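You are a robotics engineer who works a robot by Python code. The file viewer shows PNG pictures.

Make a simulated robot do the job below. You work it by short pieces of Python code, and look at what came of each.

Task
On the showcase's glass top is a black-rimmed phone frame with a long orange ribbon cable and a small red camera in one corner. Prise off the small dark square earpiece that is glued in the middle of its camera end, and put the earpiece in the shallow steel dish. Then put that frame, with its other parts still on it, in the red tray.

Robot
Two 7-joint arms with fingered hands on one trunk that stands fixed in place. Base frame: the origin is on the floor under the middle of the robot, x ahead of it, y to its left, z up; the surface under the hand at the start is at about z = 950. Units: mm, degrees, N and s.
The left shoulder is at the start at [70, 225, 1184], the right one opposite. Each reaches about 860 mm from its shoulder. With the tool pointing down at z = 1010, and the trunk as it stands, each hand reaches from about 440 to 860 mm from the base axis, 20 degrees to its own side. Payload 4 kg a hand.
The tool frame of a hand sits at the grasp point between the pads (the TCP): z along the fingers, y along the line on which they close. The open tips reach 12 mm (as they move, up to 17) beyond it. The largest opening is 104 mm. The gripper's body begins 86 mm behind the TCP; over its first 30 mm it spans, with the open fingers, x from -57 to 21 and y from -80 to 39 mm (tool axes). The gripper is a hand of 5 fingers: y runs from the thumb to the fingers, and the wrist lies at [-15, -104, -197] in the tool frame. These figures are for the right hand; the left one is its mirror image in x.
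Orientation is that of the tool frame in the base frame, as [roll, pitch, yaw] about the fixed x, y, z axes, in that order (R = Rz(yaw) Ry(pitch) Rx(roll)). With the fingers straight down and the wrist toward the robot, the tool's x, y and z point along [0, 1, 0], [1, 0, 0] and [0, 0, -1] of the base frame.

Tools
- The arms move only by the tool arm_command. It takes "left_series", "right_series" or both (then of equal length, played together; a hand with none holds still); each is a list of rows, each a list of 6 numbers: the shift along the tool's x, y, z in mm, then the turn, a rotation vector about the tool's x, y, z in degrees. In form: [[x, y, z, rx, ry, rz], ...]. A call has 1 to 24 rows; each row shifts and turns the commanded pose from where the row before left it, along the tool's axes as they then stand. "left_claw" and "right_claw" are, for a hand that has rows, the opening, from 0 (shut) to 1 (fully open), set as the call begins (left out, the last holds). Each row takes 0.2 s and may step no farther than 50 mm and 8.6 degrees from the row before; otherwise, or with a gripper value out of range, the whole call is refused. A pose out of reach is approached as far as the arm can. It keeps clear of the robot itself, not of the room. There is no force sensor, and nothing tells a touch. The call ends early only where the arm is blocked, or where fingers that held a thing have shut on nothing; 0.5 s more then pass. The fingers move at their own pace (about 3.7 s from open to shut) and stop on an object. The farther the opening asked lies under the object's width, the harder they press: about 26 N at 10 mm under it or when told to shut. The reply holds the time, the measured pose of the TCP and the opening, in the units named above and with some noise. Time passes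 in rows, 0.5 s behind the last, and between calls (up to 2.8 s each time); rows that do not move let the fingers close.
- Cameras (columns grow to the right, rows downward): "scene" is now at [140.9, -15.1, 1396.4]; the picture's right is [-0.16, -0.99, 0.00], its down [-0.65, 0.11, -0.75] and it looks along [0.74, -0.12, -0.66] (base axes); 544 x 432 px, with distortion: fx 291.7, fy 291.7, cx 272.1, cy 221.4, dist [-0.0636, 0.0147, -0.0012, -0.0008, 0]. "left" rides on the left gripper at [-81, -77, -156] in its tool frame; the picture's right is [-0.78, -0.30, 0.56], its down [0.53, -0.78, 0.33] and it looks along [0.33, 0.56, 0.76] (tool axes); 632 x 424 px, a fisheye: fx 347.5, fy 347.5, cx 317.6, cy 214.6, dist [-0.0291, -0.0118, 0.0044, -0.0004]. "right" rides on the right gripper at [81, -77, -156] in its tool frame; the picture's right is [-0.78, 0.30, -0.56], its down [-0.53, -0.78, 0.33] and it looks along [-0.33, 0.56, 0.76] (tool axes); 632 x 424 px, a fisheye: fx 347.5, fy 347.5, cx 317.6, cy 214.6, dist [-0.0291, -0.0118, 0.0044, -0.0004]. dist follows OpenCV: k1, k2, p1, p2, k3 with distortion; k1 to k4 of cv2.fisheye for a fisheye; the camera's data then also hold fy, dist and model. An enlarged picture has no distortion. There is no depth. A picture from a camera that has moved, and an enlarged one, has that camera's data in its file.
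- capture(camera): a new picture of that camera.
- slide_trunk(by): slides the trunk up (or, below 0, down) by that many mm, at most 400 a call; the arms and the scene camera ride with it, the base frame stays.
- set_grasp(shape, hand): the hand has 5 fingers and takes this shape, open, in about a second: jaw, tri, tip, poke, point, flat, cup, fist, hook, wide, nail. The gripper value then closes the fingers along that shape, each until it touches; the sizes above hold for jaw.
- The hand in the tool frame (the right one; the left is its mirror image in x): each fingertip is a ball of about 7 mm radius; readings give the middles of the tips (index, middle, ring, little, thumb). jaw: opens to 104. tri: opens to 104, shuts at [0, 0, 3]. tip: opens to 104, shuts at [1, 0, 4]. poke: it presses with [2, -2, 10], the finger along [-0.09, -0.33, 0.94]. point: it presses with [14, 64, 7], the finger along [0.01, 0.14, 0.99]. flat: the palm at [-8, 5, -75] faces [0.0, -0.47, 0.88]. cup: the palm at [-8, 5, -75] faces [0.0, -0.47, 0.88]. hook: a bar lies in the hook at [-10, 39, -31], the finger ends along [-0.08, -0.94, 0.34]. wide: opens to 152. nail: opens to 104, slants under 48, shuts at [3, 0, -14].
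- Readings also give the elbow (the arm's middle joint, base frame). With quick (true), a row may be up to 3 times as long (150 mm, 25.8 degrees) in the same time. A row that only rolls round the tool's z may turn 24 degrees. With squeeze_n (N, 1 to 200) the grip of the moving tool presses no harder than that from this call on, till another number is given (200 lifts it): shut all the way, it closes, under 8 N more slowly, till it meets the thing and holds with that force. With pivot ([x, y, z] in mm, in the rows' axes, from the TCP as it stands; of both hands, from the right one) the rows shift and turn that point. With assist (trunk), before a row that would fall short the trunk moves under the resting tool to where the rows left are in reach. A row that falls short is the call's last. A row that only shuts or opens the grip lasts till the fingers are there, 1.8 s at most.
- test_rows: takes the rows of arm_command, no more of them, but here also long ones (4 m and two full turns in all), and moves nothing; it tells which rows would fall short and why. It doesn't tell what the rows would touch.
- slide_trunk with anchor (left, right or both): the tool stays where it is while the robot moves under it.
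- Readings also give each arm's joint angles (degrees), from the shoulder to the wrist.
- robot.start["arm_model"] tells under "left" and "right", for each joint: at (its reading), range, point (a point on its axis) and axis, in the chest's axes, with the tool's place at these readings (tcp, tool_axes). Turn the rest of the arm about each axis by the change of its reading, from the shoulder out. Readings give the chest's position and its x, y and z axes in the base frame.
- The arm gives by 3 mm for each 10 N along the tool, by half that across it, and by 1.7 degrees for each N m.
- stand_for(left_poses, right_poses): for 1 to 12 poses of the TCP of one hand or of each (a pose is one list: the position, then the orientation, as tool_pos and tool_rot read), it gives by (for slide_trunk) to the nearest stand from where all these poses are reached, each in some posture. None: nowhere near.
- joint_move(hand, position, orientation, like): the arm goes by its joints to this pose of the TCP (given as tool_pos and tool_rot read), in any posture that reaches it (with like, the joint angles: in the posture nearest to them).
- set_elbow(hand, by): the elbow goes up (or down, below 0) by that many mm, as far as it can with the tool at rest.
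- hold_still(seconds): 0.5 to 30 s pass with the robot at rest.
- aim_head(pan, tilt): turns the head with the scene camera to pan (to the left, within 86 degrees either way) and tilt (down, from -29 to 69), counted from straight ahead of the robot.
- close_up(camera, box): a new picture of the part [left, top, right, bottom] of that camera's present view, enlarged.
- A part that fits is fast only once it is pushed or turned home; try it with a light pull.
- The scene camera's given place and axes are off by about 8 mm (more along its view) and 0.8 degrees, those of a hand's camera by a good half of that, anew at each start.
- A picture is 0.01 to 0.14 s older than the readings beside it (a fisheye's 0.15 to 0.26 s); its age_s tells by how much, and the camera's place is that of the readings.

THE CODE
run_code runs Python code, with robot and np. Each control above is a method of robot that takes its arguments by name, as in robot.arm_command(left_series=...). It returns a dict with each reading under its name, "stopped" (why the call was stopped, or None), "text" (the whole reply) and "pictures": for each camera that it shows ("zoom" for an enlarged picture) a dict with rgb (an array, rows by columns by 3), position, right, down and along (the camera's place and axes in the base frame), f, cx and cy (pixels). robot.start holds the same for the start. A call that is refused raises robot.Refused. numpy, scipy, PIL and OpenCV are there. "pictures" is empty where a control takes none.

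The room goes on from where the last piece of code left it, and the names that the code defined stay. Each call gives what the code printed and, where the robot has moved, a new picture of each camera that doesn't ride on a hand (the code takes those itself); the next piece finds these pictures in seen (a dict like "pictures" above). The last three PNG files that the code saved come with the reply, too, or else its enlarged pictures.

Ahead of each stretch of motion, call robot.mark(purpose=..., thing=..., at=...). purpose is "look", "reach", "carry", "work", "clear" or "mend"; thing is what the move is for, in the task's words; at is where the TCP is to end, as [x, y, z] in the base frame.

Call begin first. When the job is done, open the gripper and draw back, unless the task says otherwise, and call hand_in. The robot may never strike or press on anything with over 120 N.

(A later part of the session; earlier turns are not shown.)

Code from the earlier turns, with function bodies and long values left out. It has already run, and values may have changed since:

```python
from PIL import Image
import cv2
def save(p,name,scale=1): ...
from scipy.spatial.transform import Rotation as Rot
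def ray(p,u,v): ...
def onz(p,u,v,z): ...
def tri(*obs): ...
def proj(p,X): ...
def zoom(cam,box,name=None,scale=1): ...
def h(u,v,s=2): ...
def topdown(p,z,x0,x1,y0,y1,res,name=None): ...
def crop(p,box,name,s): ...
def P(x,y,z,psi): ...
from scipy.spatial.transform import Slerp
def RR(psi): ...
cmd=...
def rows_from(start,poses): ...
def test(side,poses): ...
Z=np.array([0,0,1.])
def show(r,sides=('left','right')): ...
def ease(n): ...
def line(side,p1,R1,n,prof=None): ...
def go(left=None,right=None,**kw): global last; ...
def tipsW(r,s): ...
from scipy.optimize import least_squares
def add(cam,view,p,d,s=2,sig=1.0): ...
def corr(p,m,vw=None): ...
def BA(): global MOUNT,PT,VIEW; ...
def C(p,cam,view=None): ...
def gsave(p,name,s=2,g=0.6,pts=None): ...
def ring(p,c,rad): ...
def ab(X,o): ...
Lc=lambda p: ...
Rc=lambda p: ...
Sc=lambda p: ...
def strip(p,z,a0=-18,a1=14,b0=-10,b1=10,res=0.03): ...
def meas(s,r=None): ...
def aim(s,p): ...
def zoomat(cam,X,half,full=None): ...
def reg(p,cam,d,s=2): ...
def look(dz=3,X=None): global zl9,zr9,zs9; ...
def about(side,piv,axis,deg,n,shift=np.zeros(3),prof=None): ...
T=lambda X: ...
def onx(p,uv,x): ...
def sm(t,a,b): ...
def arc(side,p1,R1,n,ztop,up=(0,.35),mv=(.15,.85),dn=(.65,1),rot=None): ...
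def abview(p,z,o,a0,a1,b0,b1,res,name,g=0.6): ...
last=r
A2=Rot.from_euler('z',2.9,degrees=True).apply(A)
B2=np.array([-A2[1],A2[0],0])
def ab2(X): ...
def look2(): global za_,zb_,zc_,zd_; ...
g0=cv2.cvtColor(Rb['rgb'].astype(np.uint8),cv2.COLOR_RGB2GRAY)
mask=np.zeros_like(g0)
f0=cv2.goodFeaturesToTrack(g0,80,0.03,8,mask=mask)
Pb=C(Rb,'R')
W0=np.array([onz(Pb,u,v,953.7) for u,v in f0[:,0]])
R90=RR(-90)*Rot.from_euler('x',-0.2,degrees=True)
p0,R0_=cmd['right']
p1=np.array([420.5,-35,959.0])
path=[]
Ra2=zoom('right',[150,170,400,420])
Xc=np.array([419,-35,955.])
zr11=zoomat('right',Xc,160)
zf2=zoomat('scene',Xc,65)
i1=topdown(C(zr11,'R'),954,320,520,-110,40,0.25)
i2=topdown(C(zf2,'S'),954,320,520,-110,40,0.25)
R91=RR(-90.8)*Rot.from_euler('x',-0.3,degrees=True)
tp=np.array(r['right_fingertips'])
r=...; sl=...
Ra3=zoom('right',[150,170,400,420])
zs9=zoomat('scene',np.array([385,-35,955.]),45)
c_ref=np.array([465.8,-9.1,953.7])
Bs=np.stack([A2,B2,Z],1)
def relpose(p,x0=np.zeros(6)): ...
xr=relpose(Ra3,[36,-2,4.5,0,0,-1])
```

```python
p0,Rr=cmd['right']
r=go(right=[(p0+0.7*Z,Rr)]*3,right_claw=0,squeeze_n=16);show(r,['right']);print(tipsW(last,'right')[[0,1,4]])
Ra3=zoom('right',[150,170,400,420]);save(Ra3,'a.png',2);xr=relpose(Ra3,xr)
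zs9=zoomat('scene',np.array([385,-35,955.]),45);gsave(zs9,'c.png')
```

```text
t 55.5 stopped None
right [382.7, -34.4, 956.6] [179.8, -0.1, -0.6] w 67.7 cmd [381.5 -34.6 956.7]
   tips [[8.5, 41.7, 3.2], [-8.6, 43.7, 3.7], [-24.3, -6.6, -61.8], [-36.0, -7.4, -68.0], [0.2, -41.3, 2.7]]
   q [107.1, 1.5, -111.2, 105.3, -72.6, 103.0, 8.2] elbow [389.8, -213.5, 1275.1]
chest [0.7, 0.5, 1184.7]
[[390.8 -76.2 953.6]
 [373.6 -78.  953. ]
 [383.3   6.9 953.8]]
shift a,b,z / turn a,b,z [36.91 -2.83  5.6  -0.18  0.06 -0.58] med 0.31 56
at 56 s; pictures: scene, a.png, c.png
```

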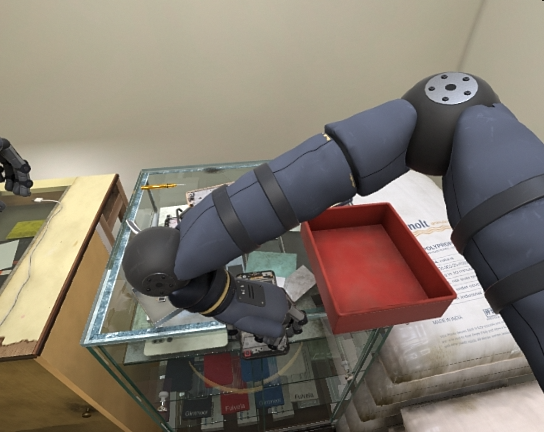

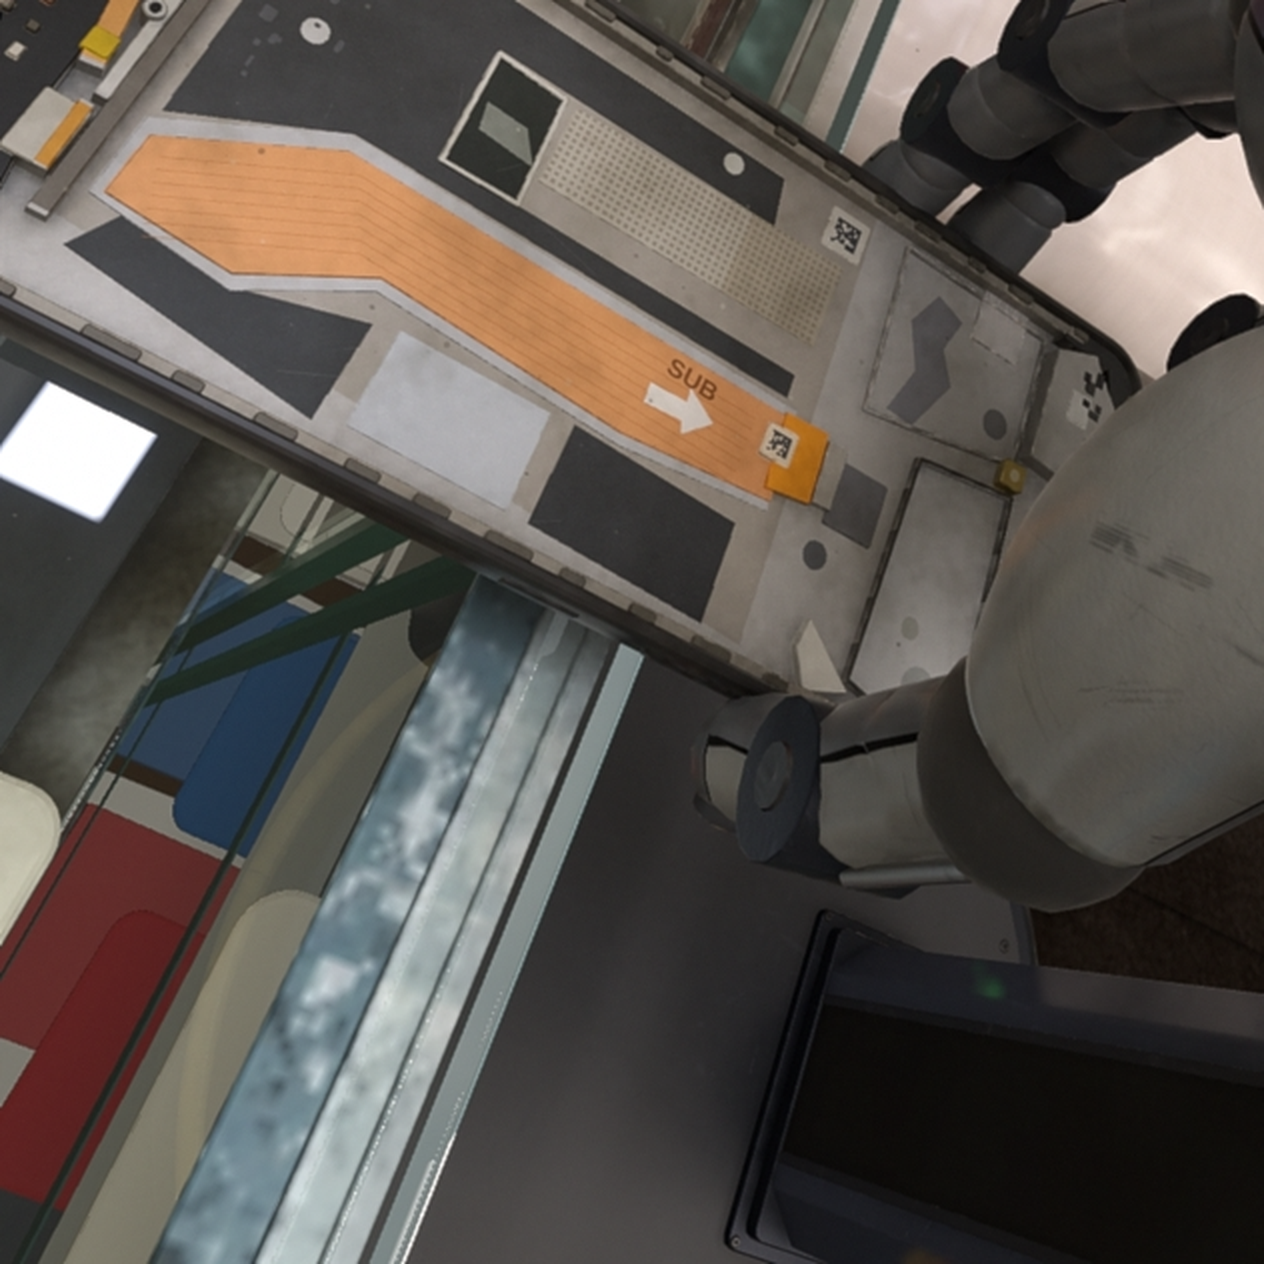

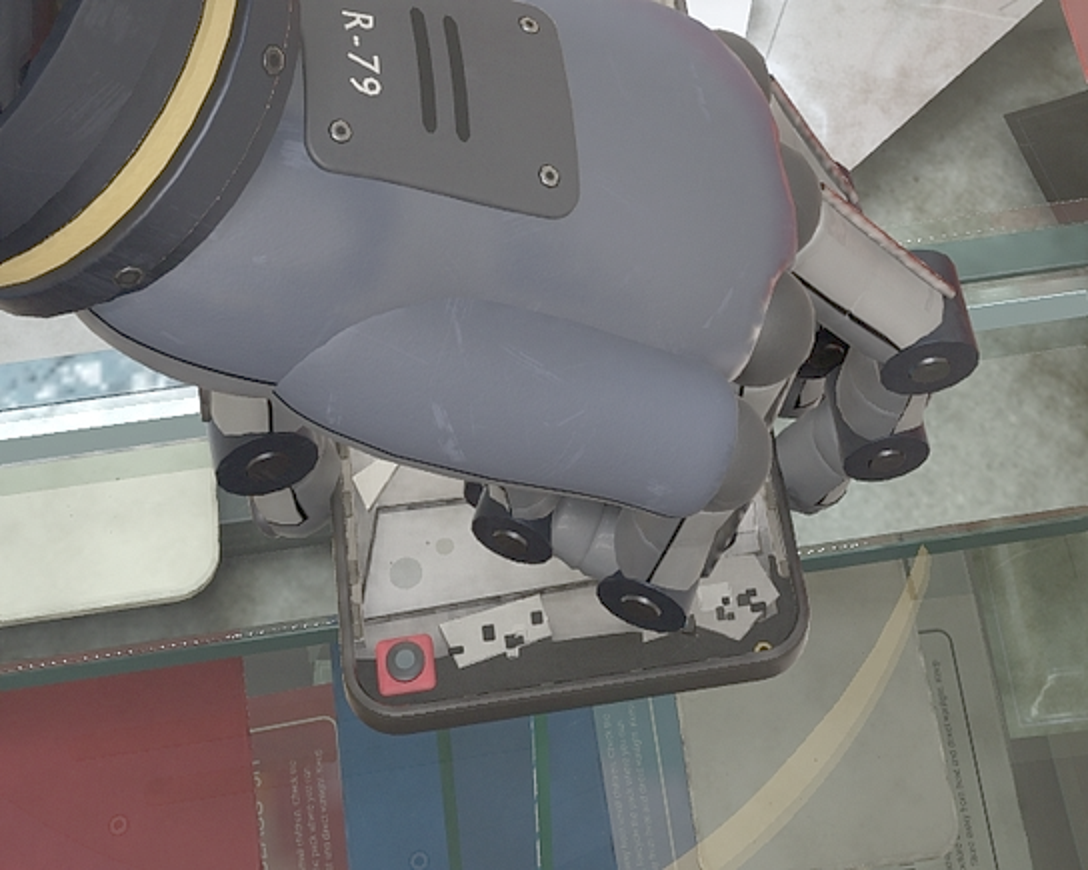

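```python
p0,Rr=cmd['right']
robot.mark(purpose='carry',thing='phone frame',at=[446,-238,964])
r=go(right=[(p0+np.array(d,float),Rr) for d in ((0,0,1.5),(0,0,4.5),(1,0,8.5),(5,0,12),(12,0,14.5),(20,0,16),(25,0,17))]);show(r,['right'])
Ra3=zoom('right',[150,170,400,420]);save(Ra3,'a.png',2);xr=relpose(Ra3,xr)
zs9=zoomat('scene',np.array([410,-35,970.]),45);gsave(zs9,'c.png')
```

```text
t 57.4 stopped None
right [406.7, -33.4, 971.8] [179.8, 0.0, -0.6] w 66.4 cmd [406.5 -34.6 973.7]
   tips [[8.5, 41.7, 3.2], [-9.0, 42.2, 3.8], [-25.4, -5.7, -64.6], [-37.1, -6.4, -70.4], [0.2, -41.3, 2.7]]
   q [108.2, 2.2, -110.5, 101.1, -72.7, 105.1, 3.1] elbow [388.5, -218.6, 1282.4]
chest [0.8, 0.6, 1184.7]
shift a,b,z / turn a,b,z [37.   -3.22  2.51  0.03  4.94 -1.34] med 0.26 56
at 57 s; pictures: scene, a.png, c.png
```

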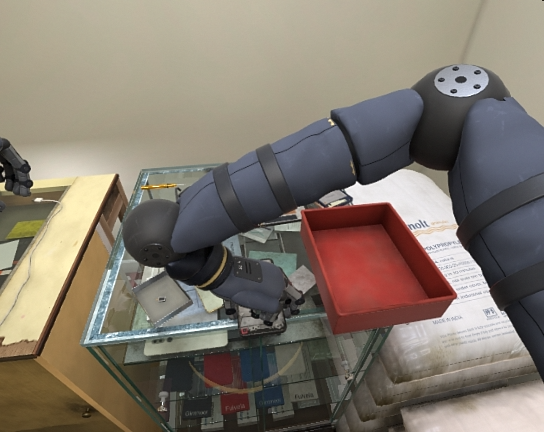

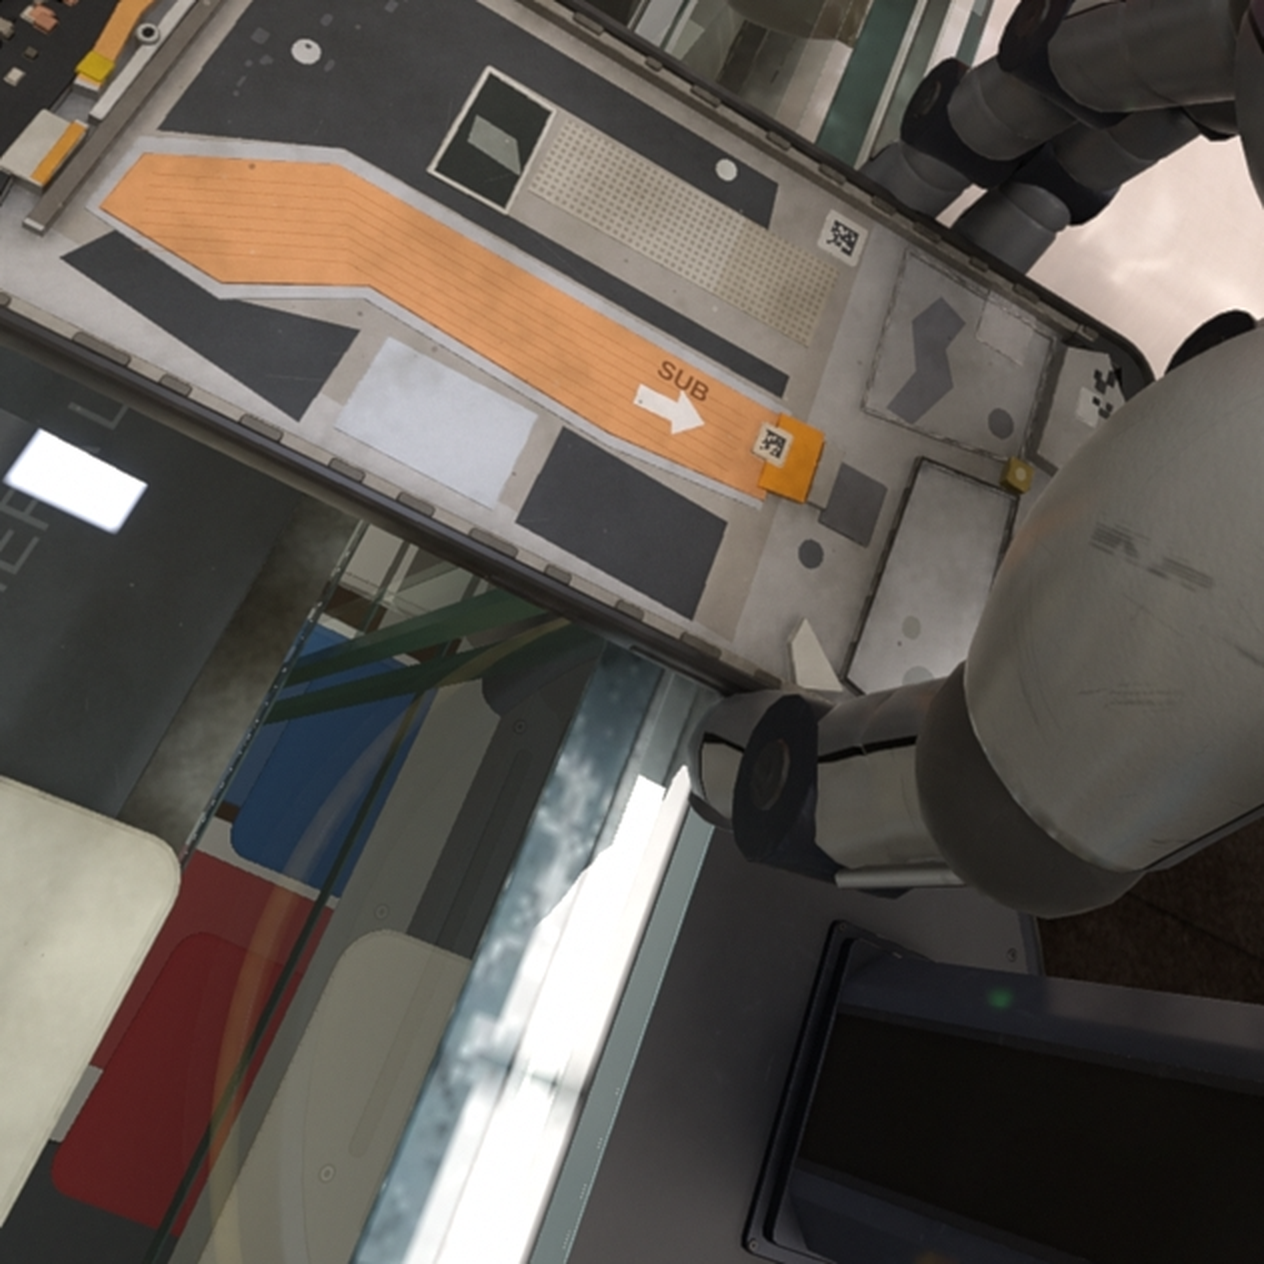

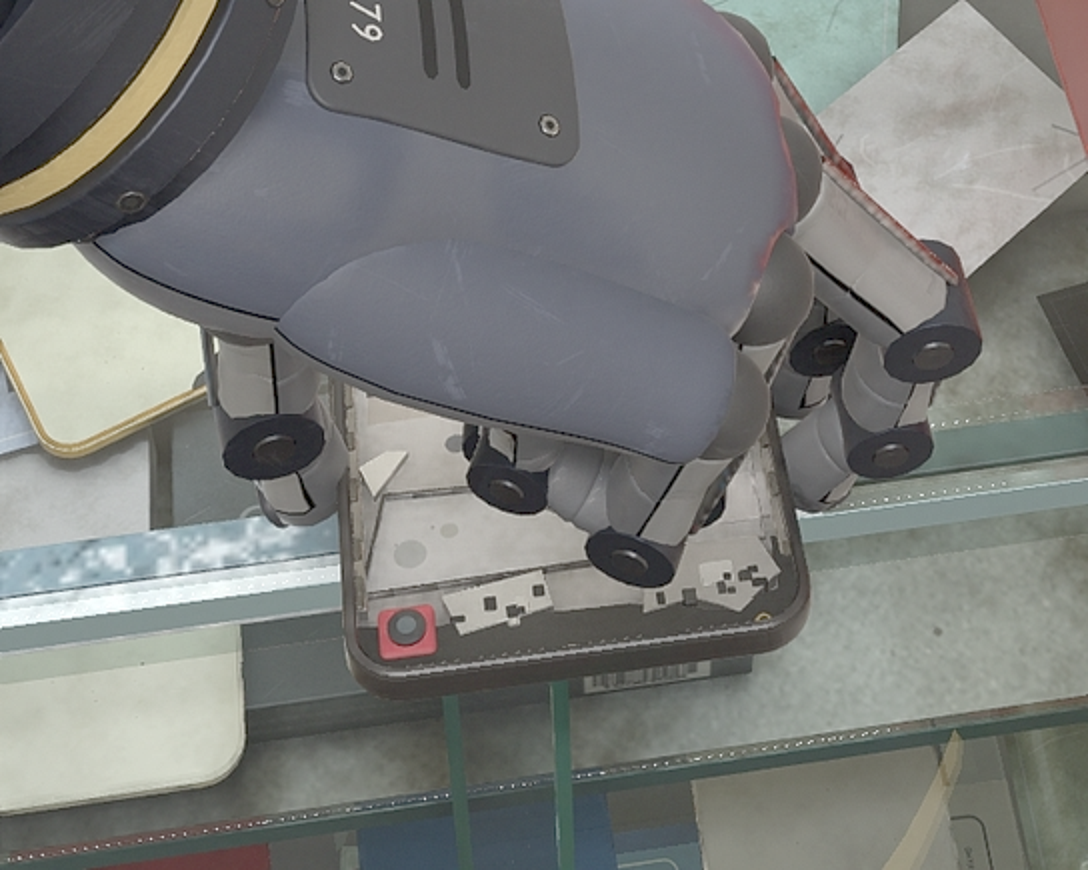

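```python
p0,Rr=cmd['right']
r=go(right=line('right',p0+np.array([25,-10,10.]),Rr,7));show(r,['right'])
Ra3=zoom('right',[150,170,400,420]);save(Ra3,'a.png',2);xr=relpose(Ra3,xr)
zs9=zoomat('scene',np.array([431,-45,980.]),45);gsave(zs9,'c.png')
```

```text
t 59.3 stopped None
right [432.4, -44.9, 984.4] [179.8, -0.1, -0.6] w 67.5 cmd [431.5 -44.6 983.7]
   tips [[8.8, 41.6, 4.3], [-9.0, 42.2, 3.8], [-25.1, -4.0, -65.0], [-37.1, -6.4, -70.4], [0.2, -41.3, 2.7]]
   q [109.0, 4.2, -110.8, 98.3, -74.2, 106.3, -1.9] elbow [383.1, -230.0, 1282.7]
chest [0.8, 0.5, 1184.7]
shift a,b,z / turn a,b,z [36.76 -2.54  2.   -0.3   5.44 -0.68] med 0.4 56
at 59 s; pictures: scene, a.png, c.png
```

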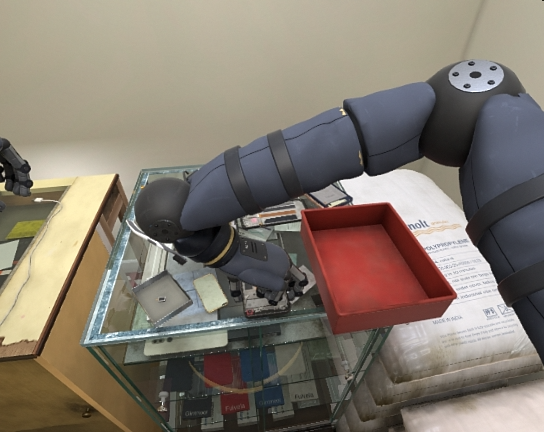

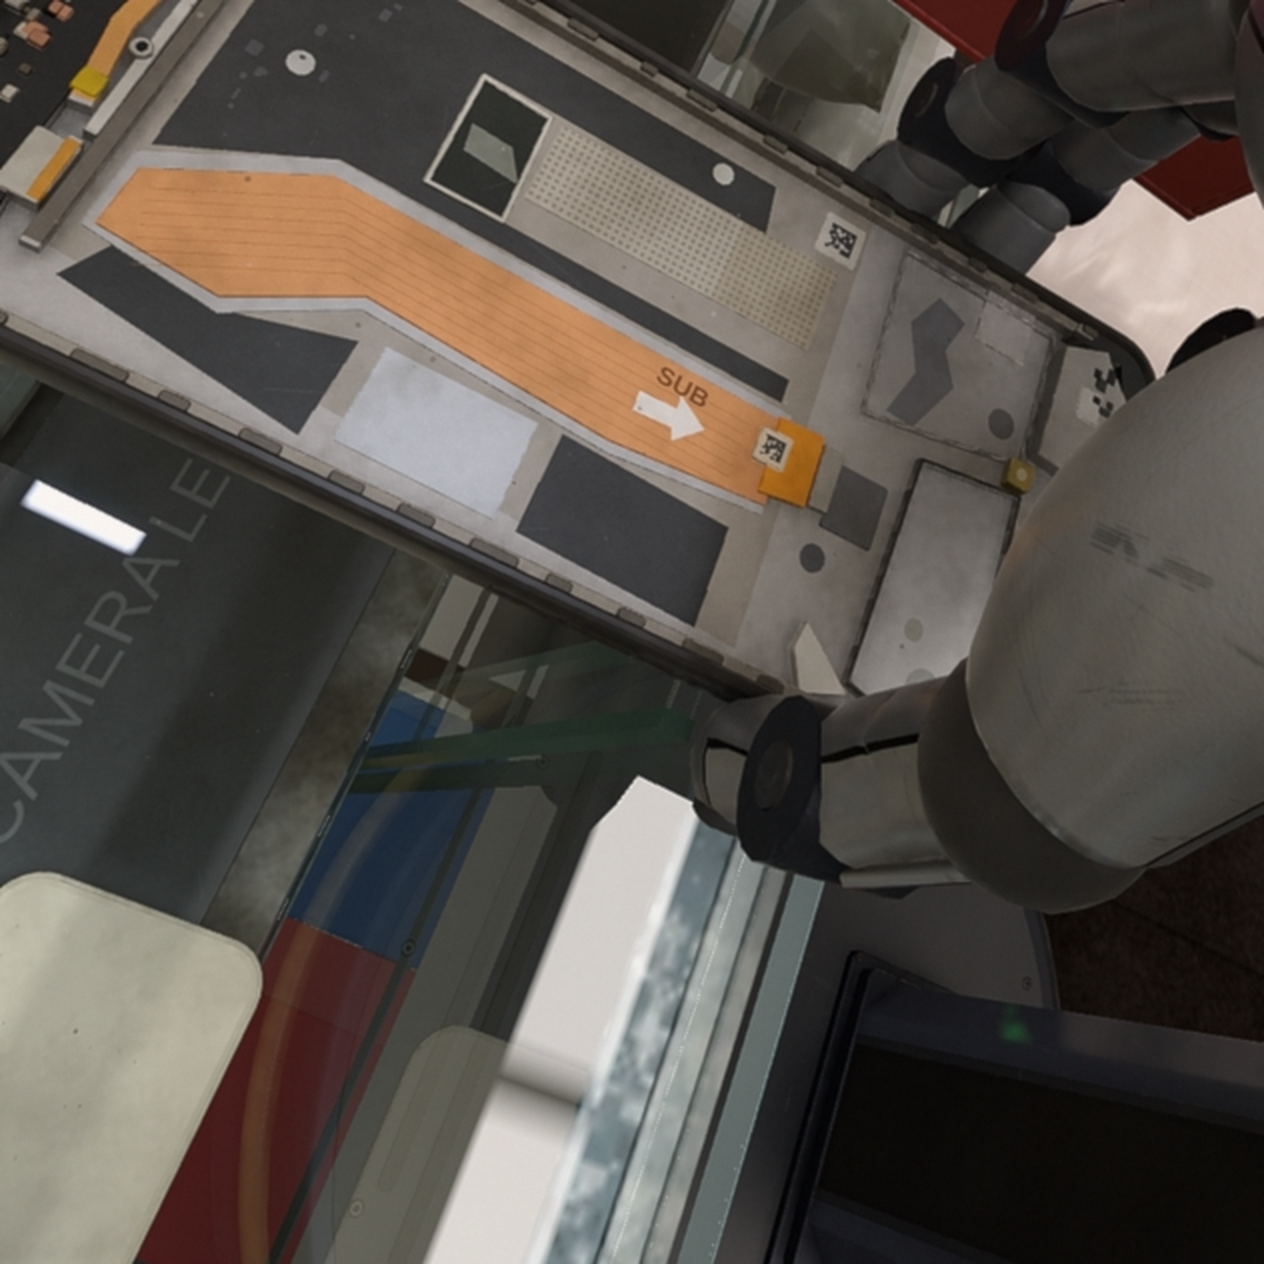

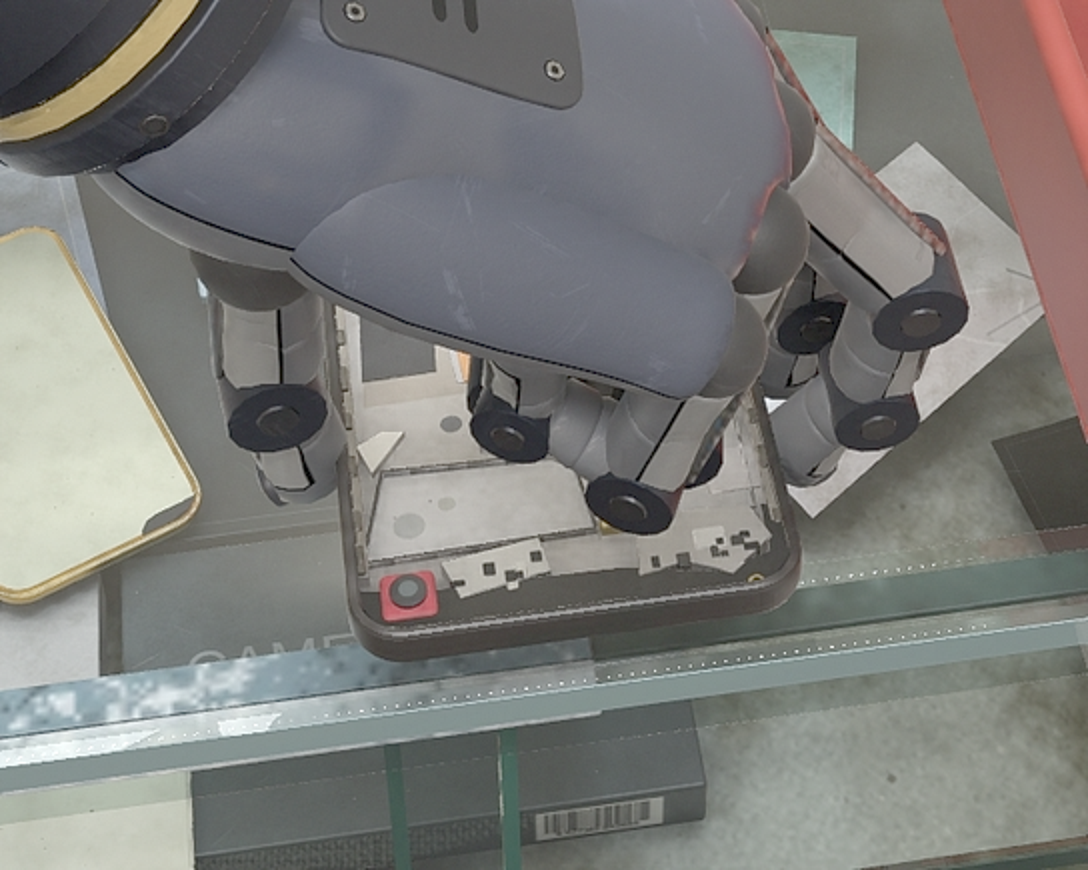

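```python
pt_=np.array([447,-236,965.0])
rp=arc('right',pt_,cmd['right'][1],24,1053,up=(0,.33),mv=(.15,.72),dn=(.6,1))
for p_,R_ in rp[3:20]:
    cs=p_+R_.apply([[sx,sy*38,17] for sx in(-44,118) for sy in(-1,1)]+[[0,58,10],[0,-52,10]]);print(p_,cs.min(0),cs.max(0))
tr=robot.test_rows(right_series=rows_from(cmd['right'],rp));print(tr['text'])
if 'every row is in reach' in tr['text']:
    robot.mark(purpose='carry',thing='phone frame',at=pt_.tolist())
    r=go(right=rp);show(r,['right'])
    Ra3=zoom('right',[150,170,400,420]);xr=relpose(Ra3,xr)
    Rn=robot.capture(camera='right')['pictures']['right'];save(Rn,'b.png',1.5)
    zs9=zoom('scene',[285,185,470,345]);gsave(zs9,'c.png',g=.8)
```

```text
[ 431.5  -45.  1018.9] [ 387.  -103.  1001.7] [ 550.1    6.9 1009.2]
[ 431.9  -49.5 1032.2] [ 387.4 -107.5 1015. ] [ 550.4    2.4 1022.5]
[ 432.6  -58.8 1043.4] [ 388.1 -116.8 1026.2] [ 551.2   -6.8 1033.7]
[ 433.7  -72.3 1050.7] [ 389.2 -130.4 1033.5] [ 552.3  -20.4 1041. ]
[ 435.1  -89.4 1053. ] [ 390.6 -147.5 1035.8] [ 553.6  -37.5 1043.3]
[ 436.7 -109.2 1053. ] [ 392.2 -167.3 1035.8] [ 555.3  -57.3 1043.3]
[ 438.5 -130.6 1053. ] [ 393.9 -188.7 1035.8] [ 557.   -78.7 1043.3]
[ 440.2 -152.6 1053. ] [ 395.7 -210.6 1035.8] [ 558.8 -100.6 1043.3]
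[ 442.  -173.9 1053. ] [ 397.4 -231.9 1035.8] [ 560.5 -121.9 1043.3]
[ 443.5 -193.4 1053. ] [ 399.  -251.4 1035.8] [ 562.1 -141.4 1043.3]
[ 444.9 -210.1 1053. ] [ 400.4 -268.2 1035.8] [ 563.4 -158.2 1043.3]
[ 446.  -223.2 1052.2] [ 401.4 -281.2 1035. ] [ 564.5 -171.2 1042.5]
[ 446.7 -231.9 1047.1] [ 402.1 -289.9 1029.9] [ 565.2 -180.  1037.4]
[ 447.  -235.8 1038. ] [ 402.5 -293.8 1020.8] [ 565.5 -183.9 1028.3]
[ 447.  -236.  1025.8] [ 402.5 -294.  1008.6] [ 565.5 -184.1 1016.1]
[ 447.  -236.  1011.9] [ 402.5 -294.   994.7] [ 565.5 -184.1 1002.2]
[ 447.  -236.   997.6] [ 402.5 -294.   980.4] [ 565.5 -184.1  987.9]
every row is in reach
right fingertips at the last pose, as now bent (base frame): [[455.0, -279.0, 961.0], [437.0, -278.0, 961.0], [422.0, -232.0, 1030.0], [410.0, -230.0, 1036.0], [448.0, -195.0, 961.0]]
t 64.6 stopped None
right [446.9, -235.6, 964.5] [179.7, -0.1, -0.6] w 66.3 cmd [ 447. -236.  965.]
   tips [[7.9, 42.2, 3.4], [-9.6, 43.6, 4.3], [-25.1, -4.0, -65.0], [-37.1, -6.4, -70.4], [0.2, -41.3, 2.7]]
   q [119.4, 30.6, -129.9, 115.6, -85.6, 95.0, -15.0] elbow [330.7, -380.3, 1314.5]
chest [0.6, 0.5, 1184.5]
shift a,b,z / turn a,b,z [36.68 -2.72  3.83  0.09  2.9  -0.41] med 0.38 56
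at 65 s; pictures: scene, b.png, c.png
```

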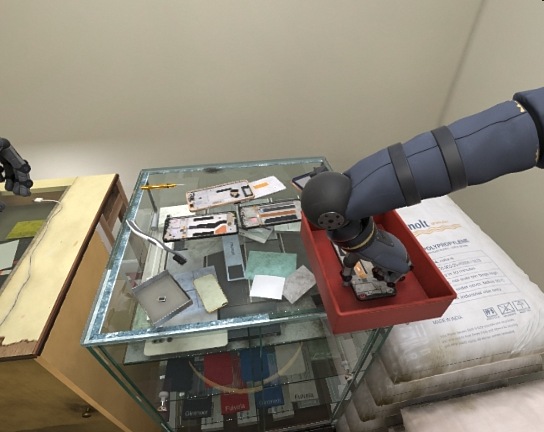

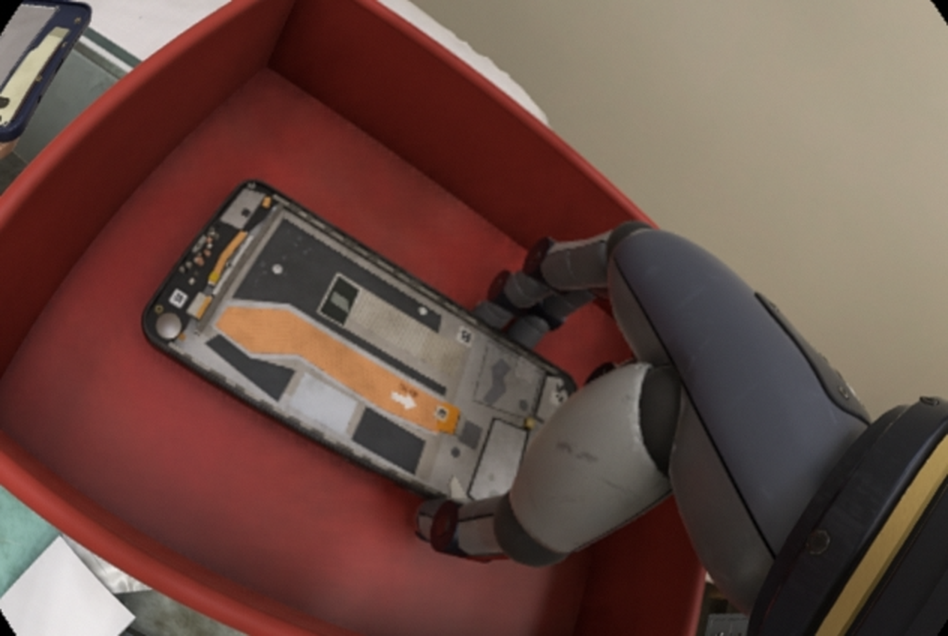

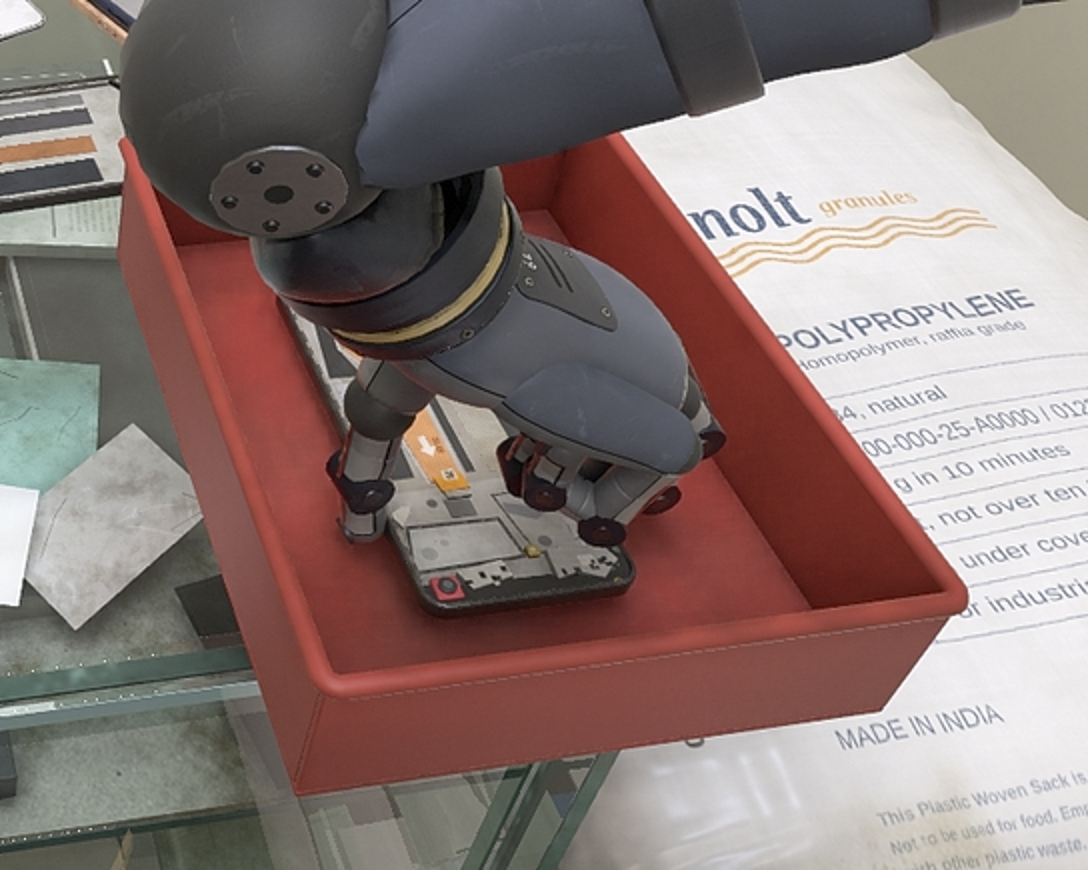

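```python
pe=np.array([460,-290,1170.])
rp=arc('right',pe,RR(-50),12,1170,up=(0,1),mv=(.4,1),rot=(.33,1))
rw=np.array(rows_from(cmd['right'],rp));print(np.linalg.norm(rw[:,:3],axis=1).max(),np.linalg.norm(rw[:,3:],axis=1).max())
tr=robot.test_rows(right_series=rw.tolist());print(tr['text'])
robot.mark(purpose='clear',thing='phone frame',at=pe.tolist())
r=go(right=[cmd['right']],right_claw=0.87);show(r,['right'])
if r['right_gripper_width']>82 and 'every row is in reach' in tr['text']:
    r=go(right=rp);show(r)
zs9=zoom('scene',[310,215,430,315]);gsave(zs9,'a.png',g=.8)
zs9=zoom('scene',[120,262,200,332]);gsave(zs9,'b.png',g=.8)
zs9=zoom('scene',[100,140,370,350]);gsave(zs9,'c.png',g=.9)
```

```text
27.744324385876865 7.781885508740465
every row is in reach
right fingertips at the last pose, as now bent (base frame): [[493.0, -318.0, 1166.0], [481.0, -329.0, 1166.0], [438.0, -303.0, 1235.0], [428.0, -310.0, 1241.0], [434.0, -259.0, 1167.0]]
t 66.1 stopped None
right [447.0, -235.5, 964.3] [179.8, -0.1, -0.6] w 90.7 cmd [ 447. -236.  965.]
   tips [[8.9, 52.0, 3.8], [-8.7, 53.5, 3.9], [-24.5, -6.4, -58.0], [-37.0, -8.3, -63.5], [0.9, -52.9, 2.9]]
   q [119.4, 30.7, -129.9, 115.6, -85.7, 94.9, -15.0] elbow [330.7, -380.3, 1314.5]
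chest [0.7, 0.4, 1184.5]
t 68.9 stopped None
left [569.0, 340.6, 1119.0] [-179.9, 0.0, 65.1] w 27.1 cmd [ 570.  340. 1120.]
   tips [[-6.8, 19.8, 4.8], [10.9, 19.5, 4.1], [27.1, 20.2, 0.4], [42.7, 22.4, -12.5], [0.1, -20.3, 4.3]]
   q [78.0, 62.6, -49.5, 94.4, 83.9, -83.0, 3.3] elbow [234.6, 513.5, 1162.4]
right [459.8, -292.1, 1170.1] [-179.8, 0.0, 40.1] w 90.0 cmd [ 460. -290. 1170.]
   tips [[8.9, 52.0, 3.8], [-8.7, 53.5, 3.9], [-24.7, -6.5, -55.7], [-36.0, -7.5, -63.0], [0.9, -52.9, 2.9]]
   q [143.9, 52.5, -118.6, 118.8, -91.0, 101.3, -75.6] elbow [204.0, -475.9, 1354.3]
chest [0.7, 0.4, 1185.1]
at 69 s; pictures: scene, a.png, b.png, c.png
```

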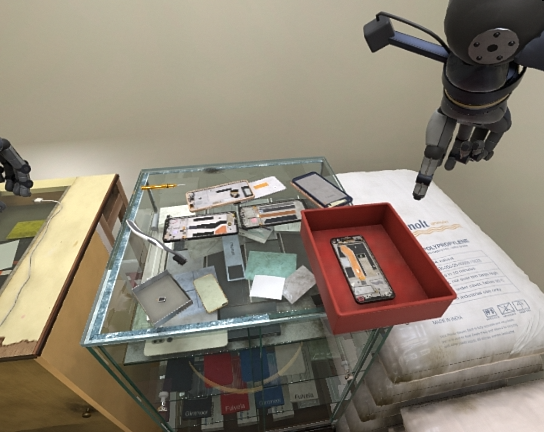

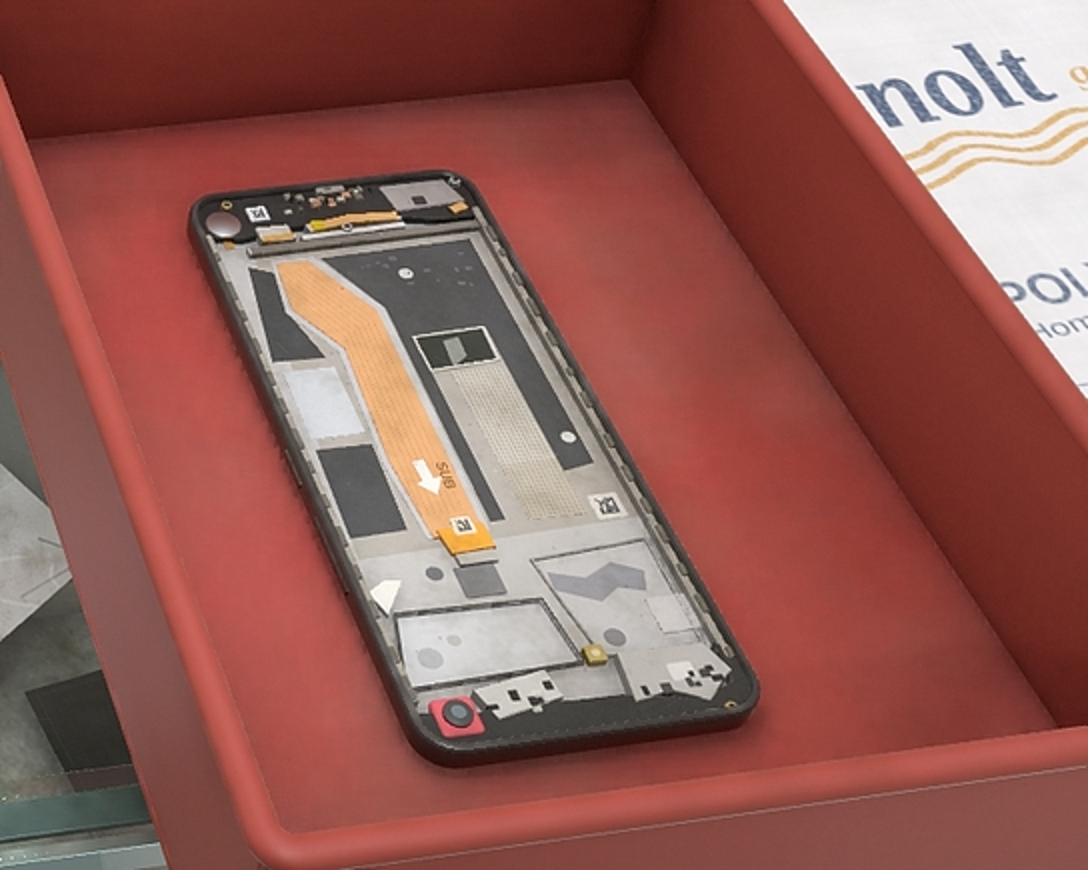

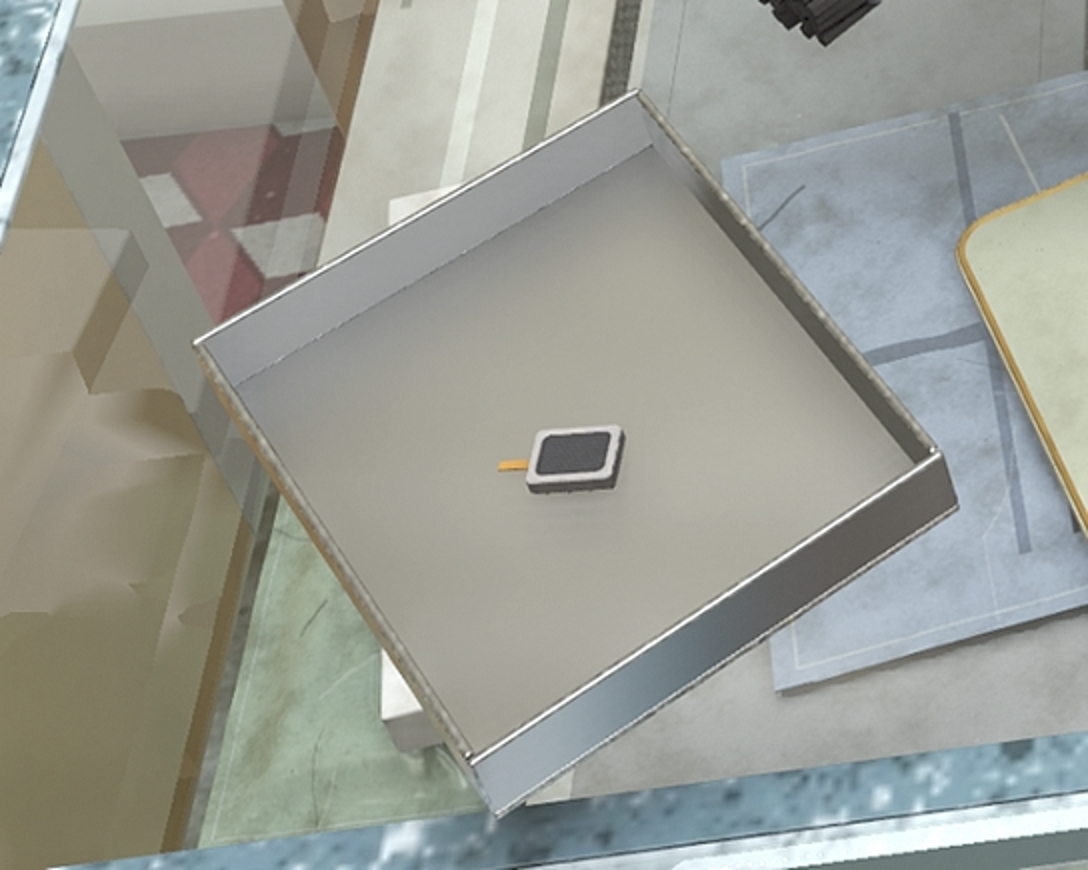

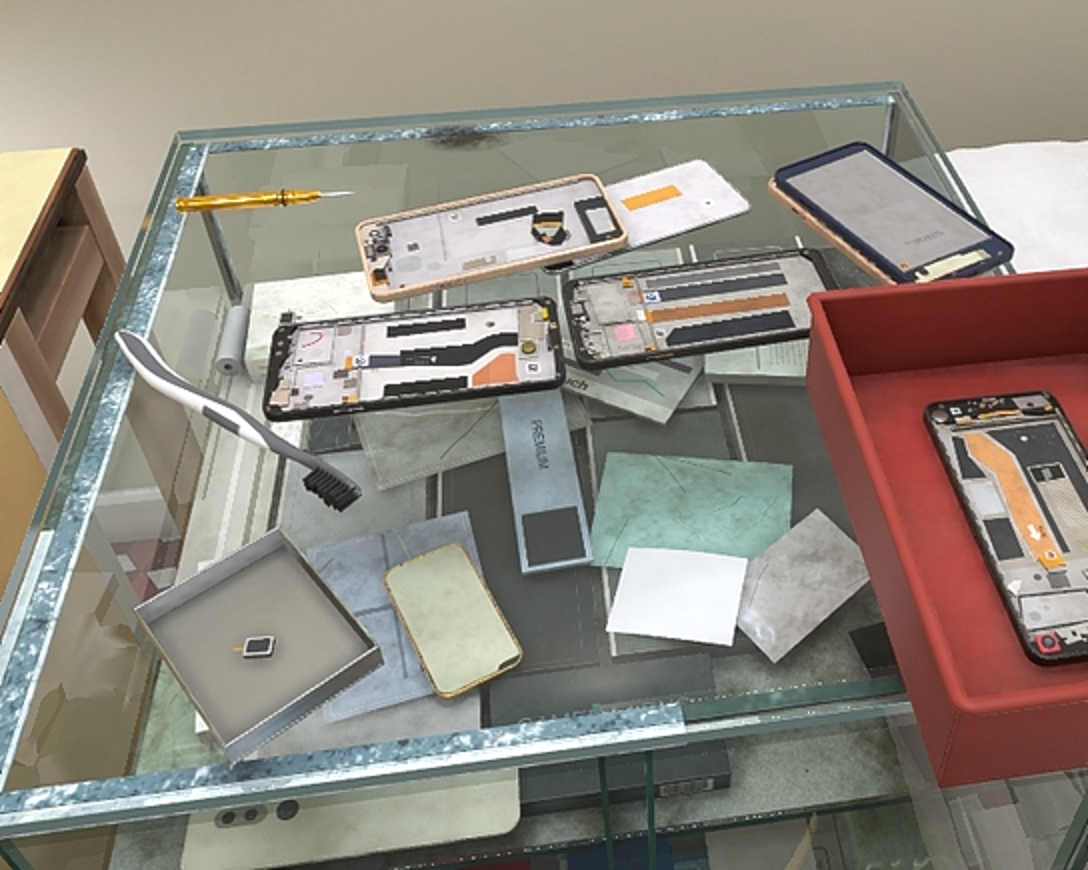

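Request:
hand_in()

```text
Handed in.
```

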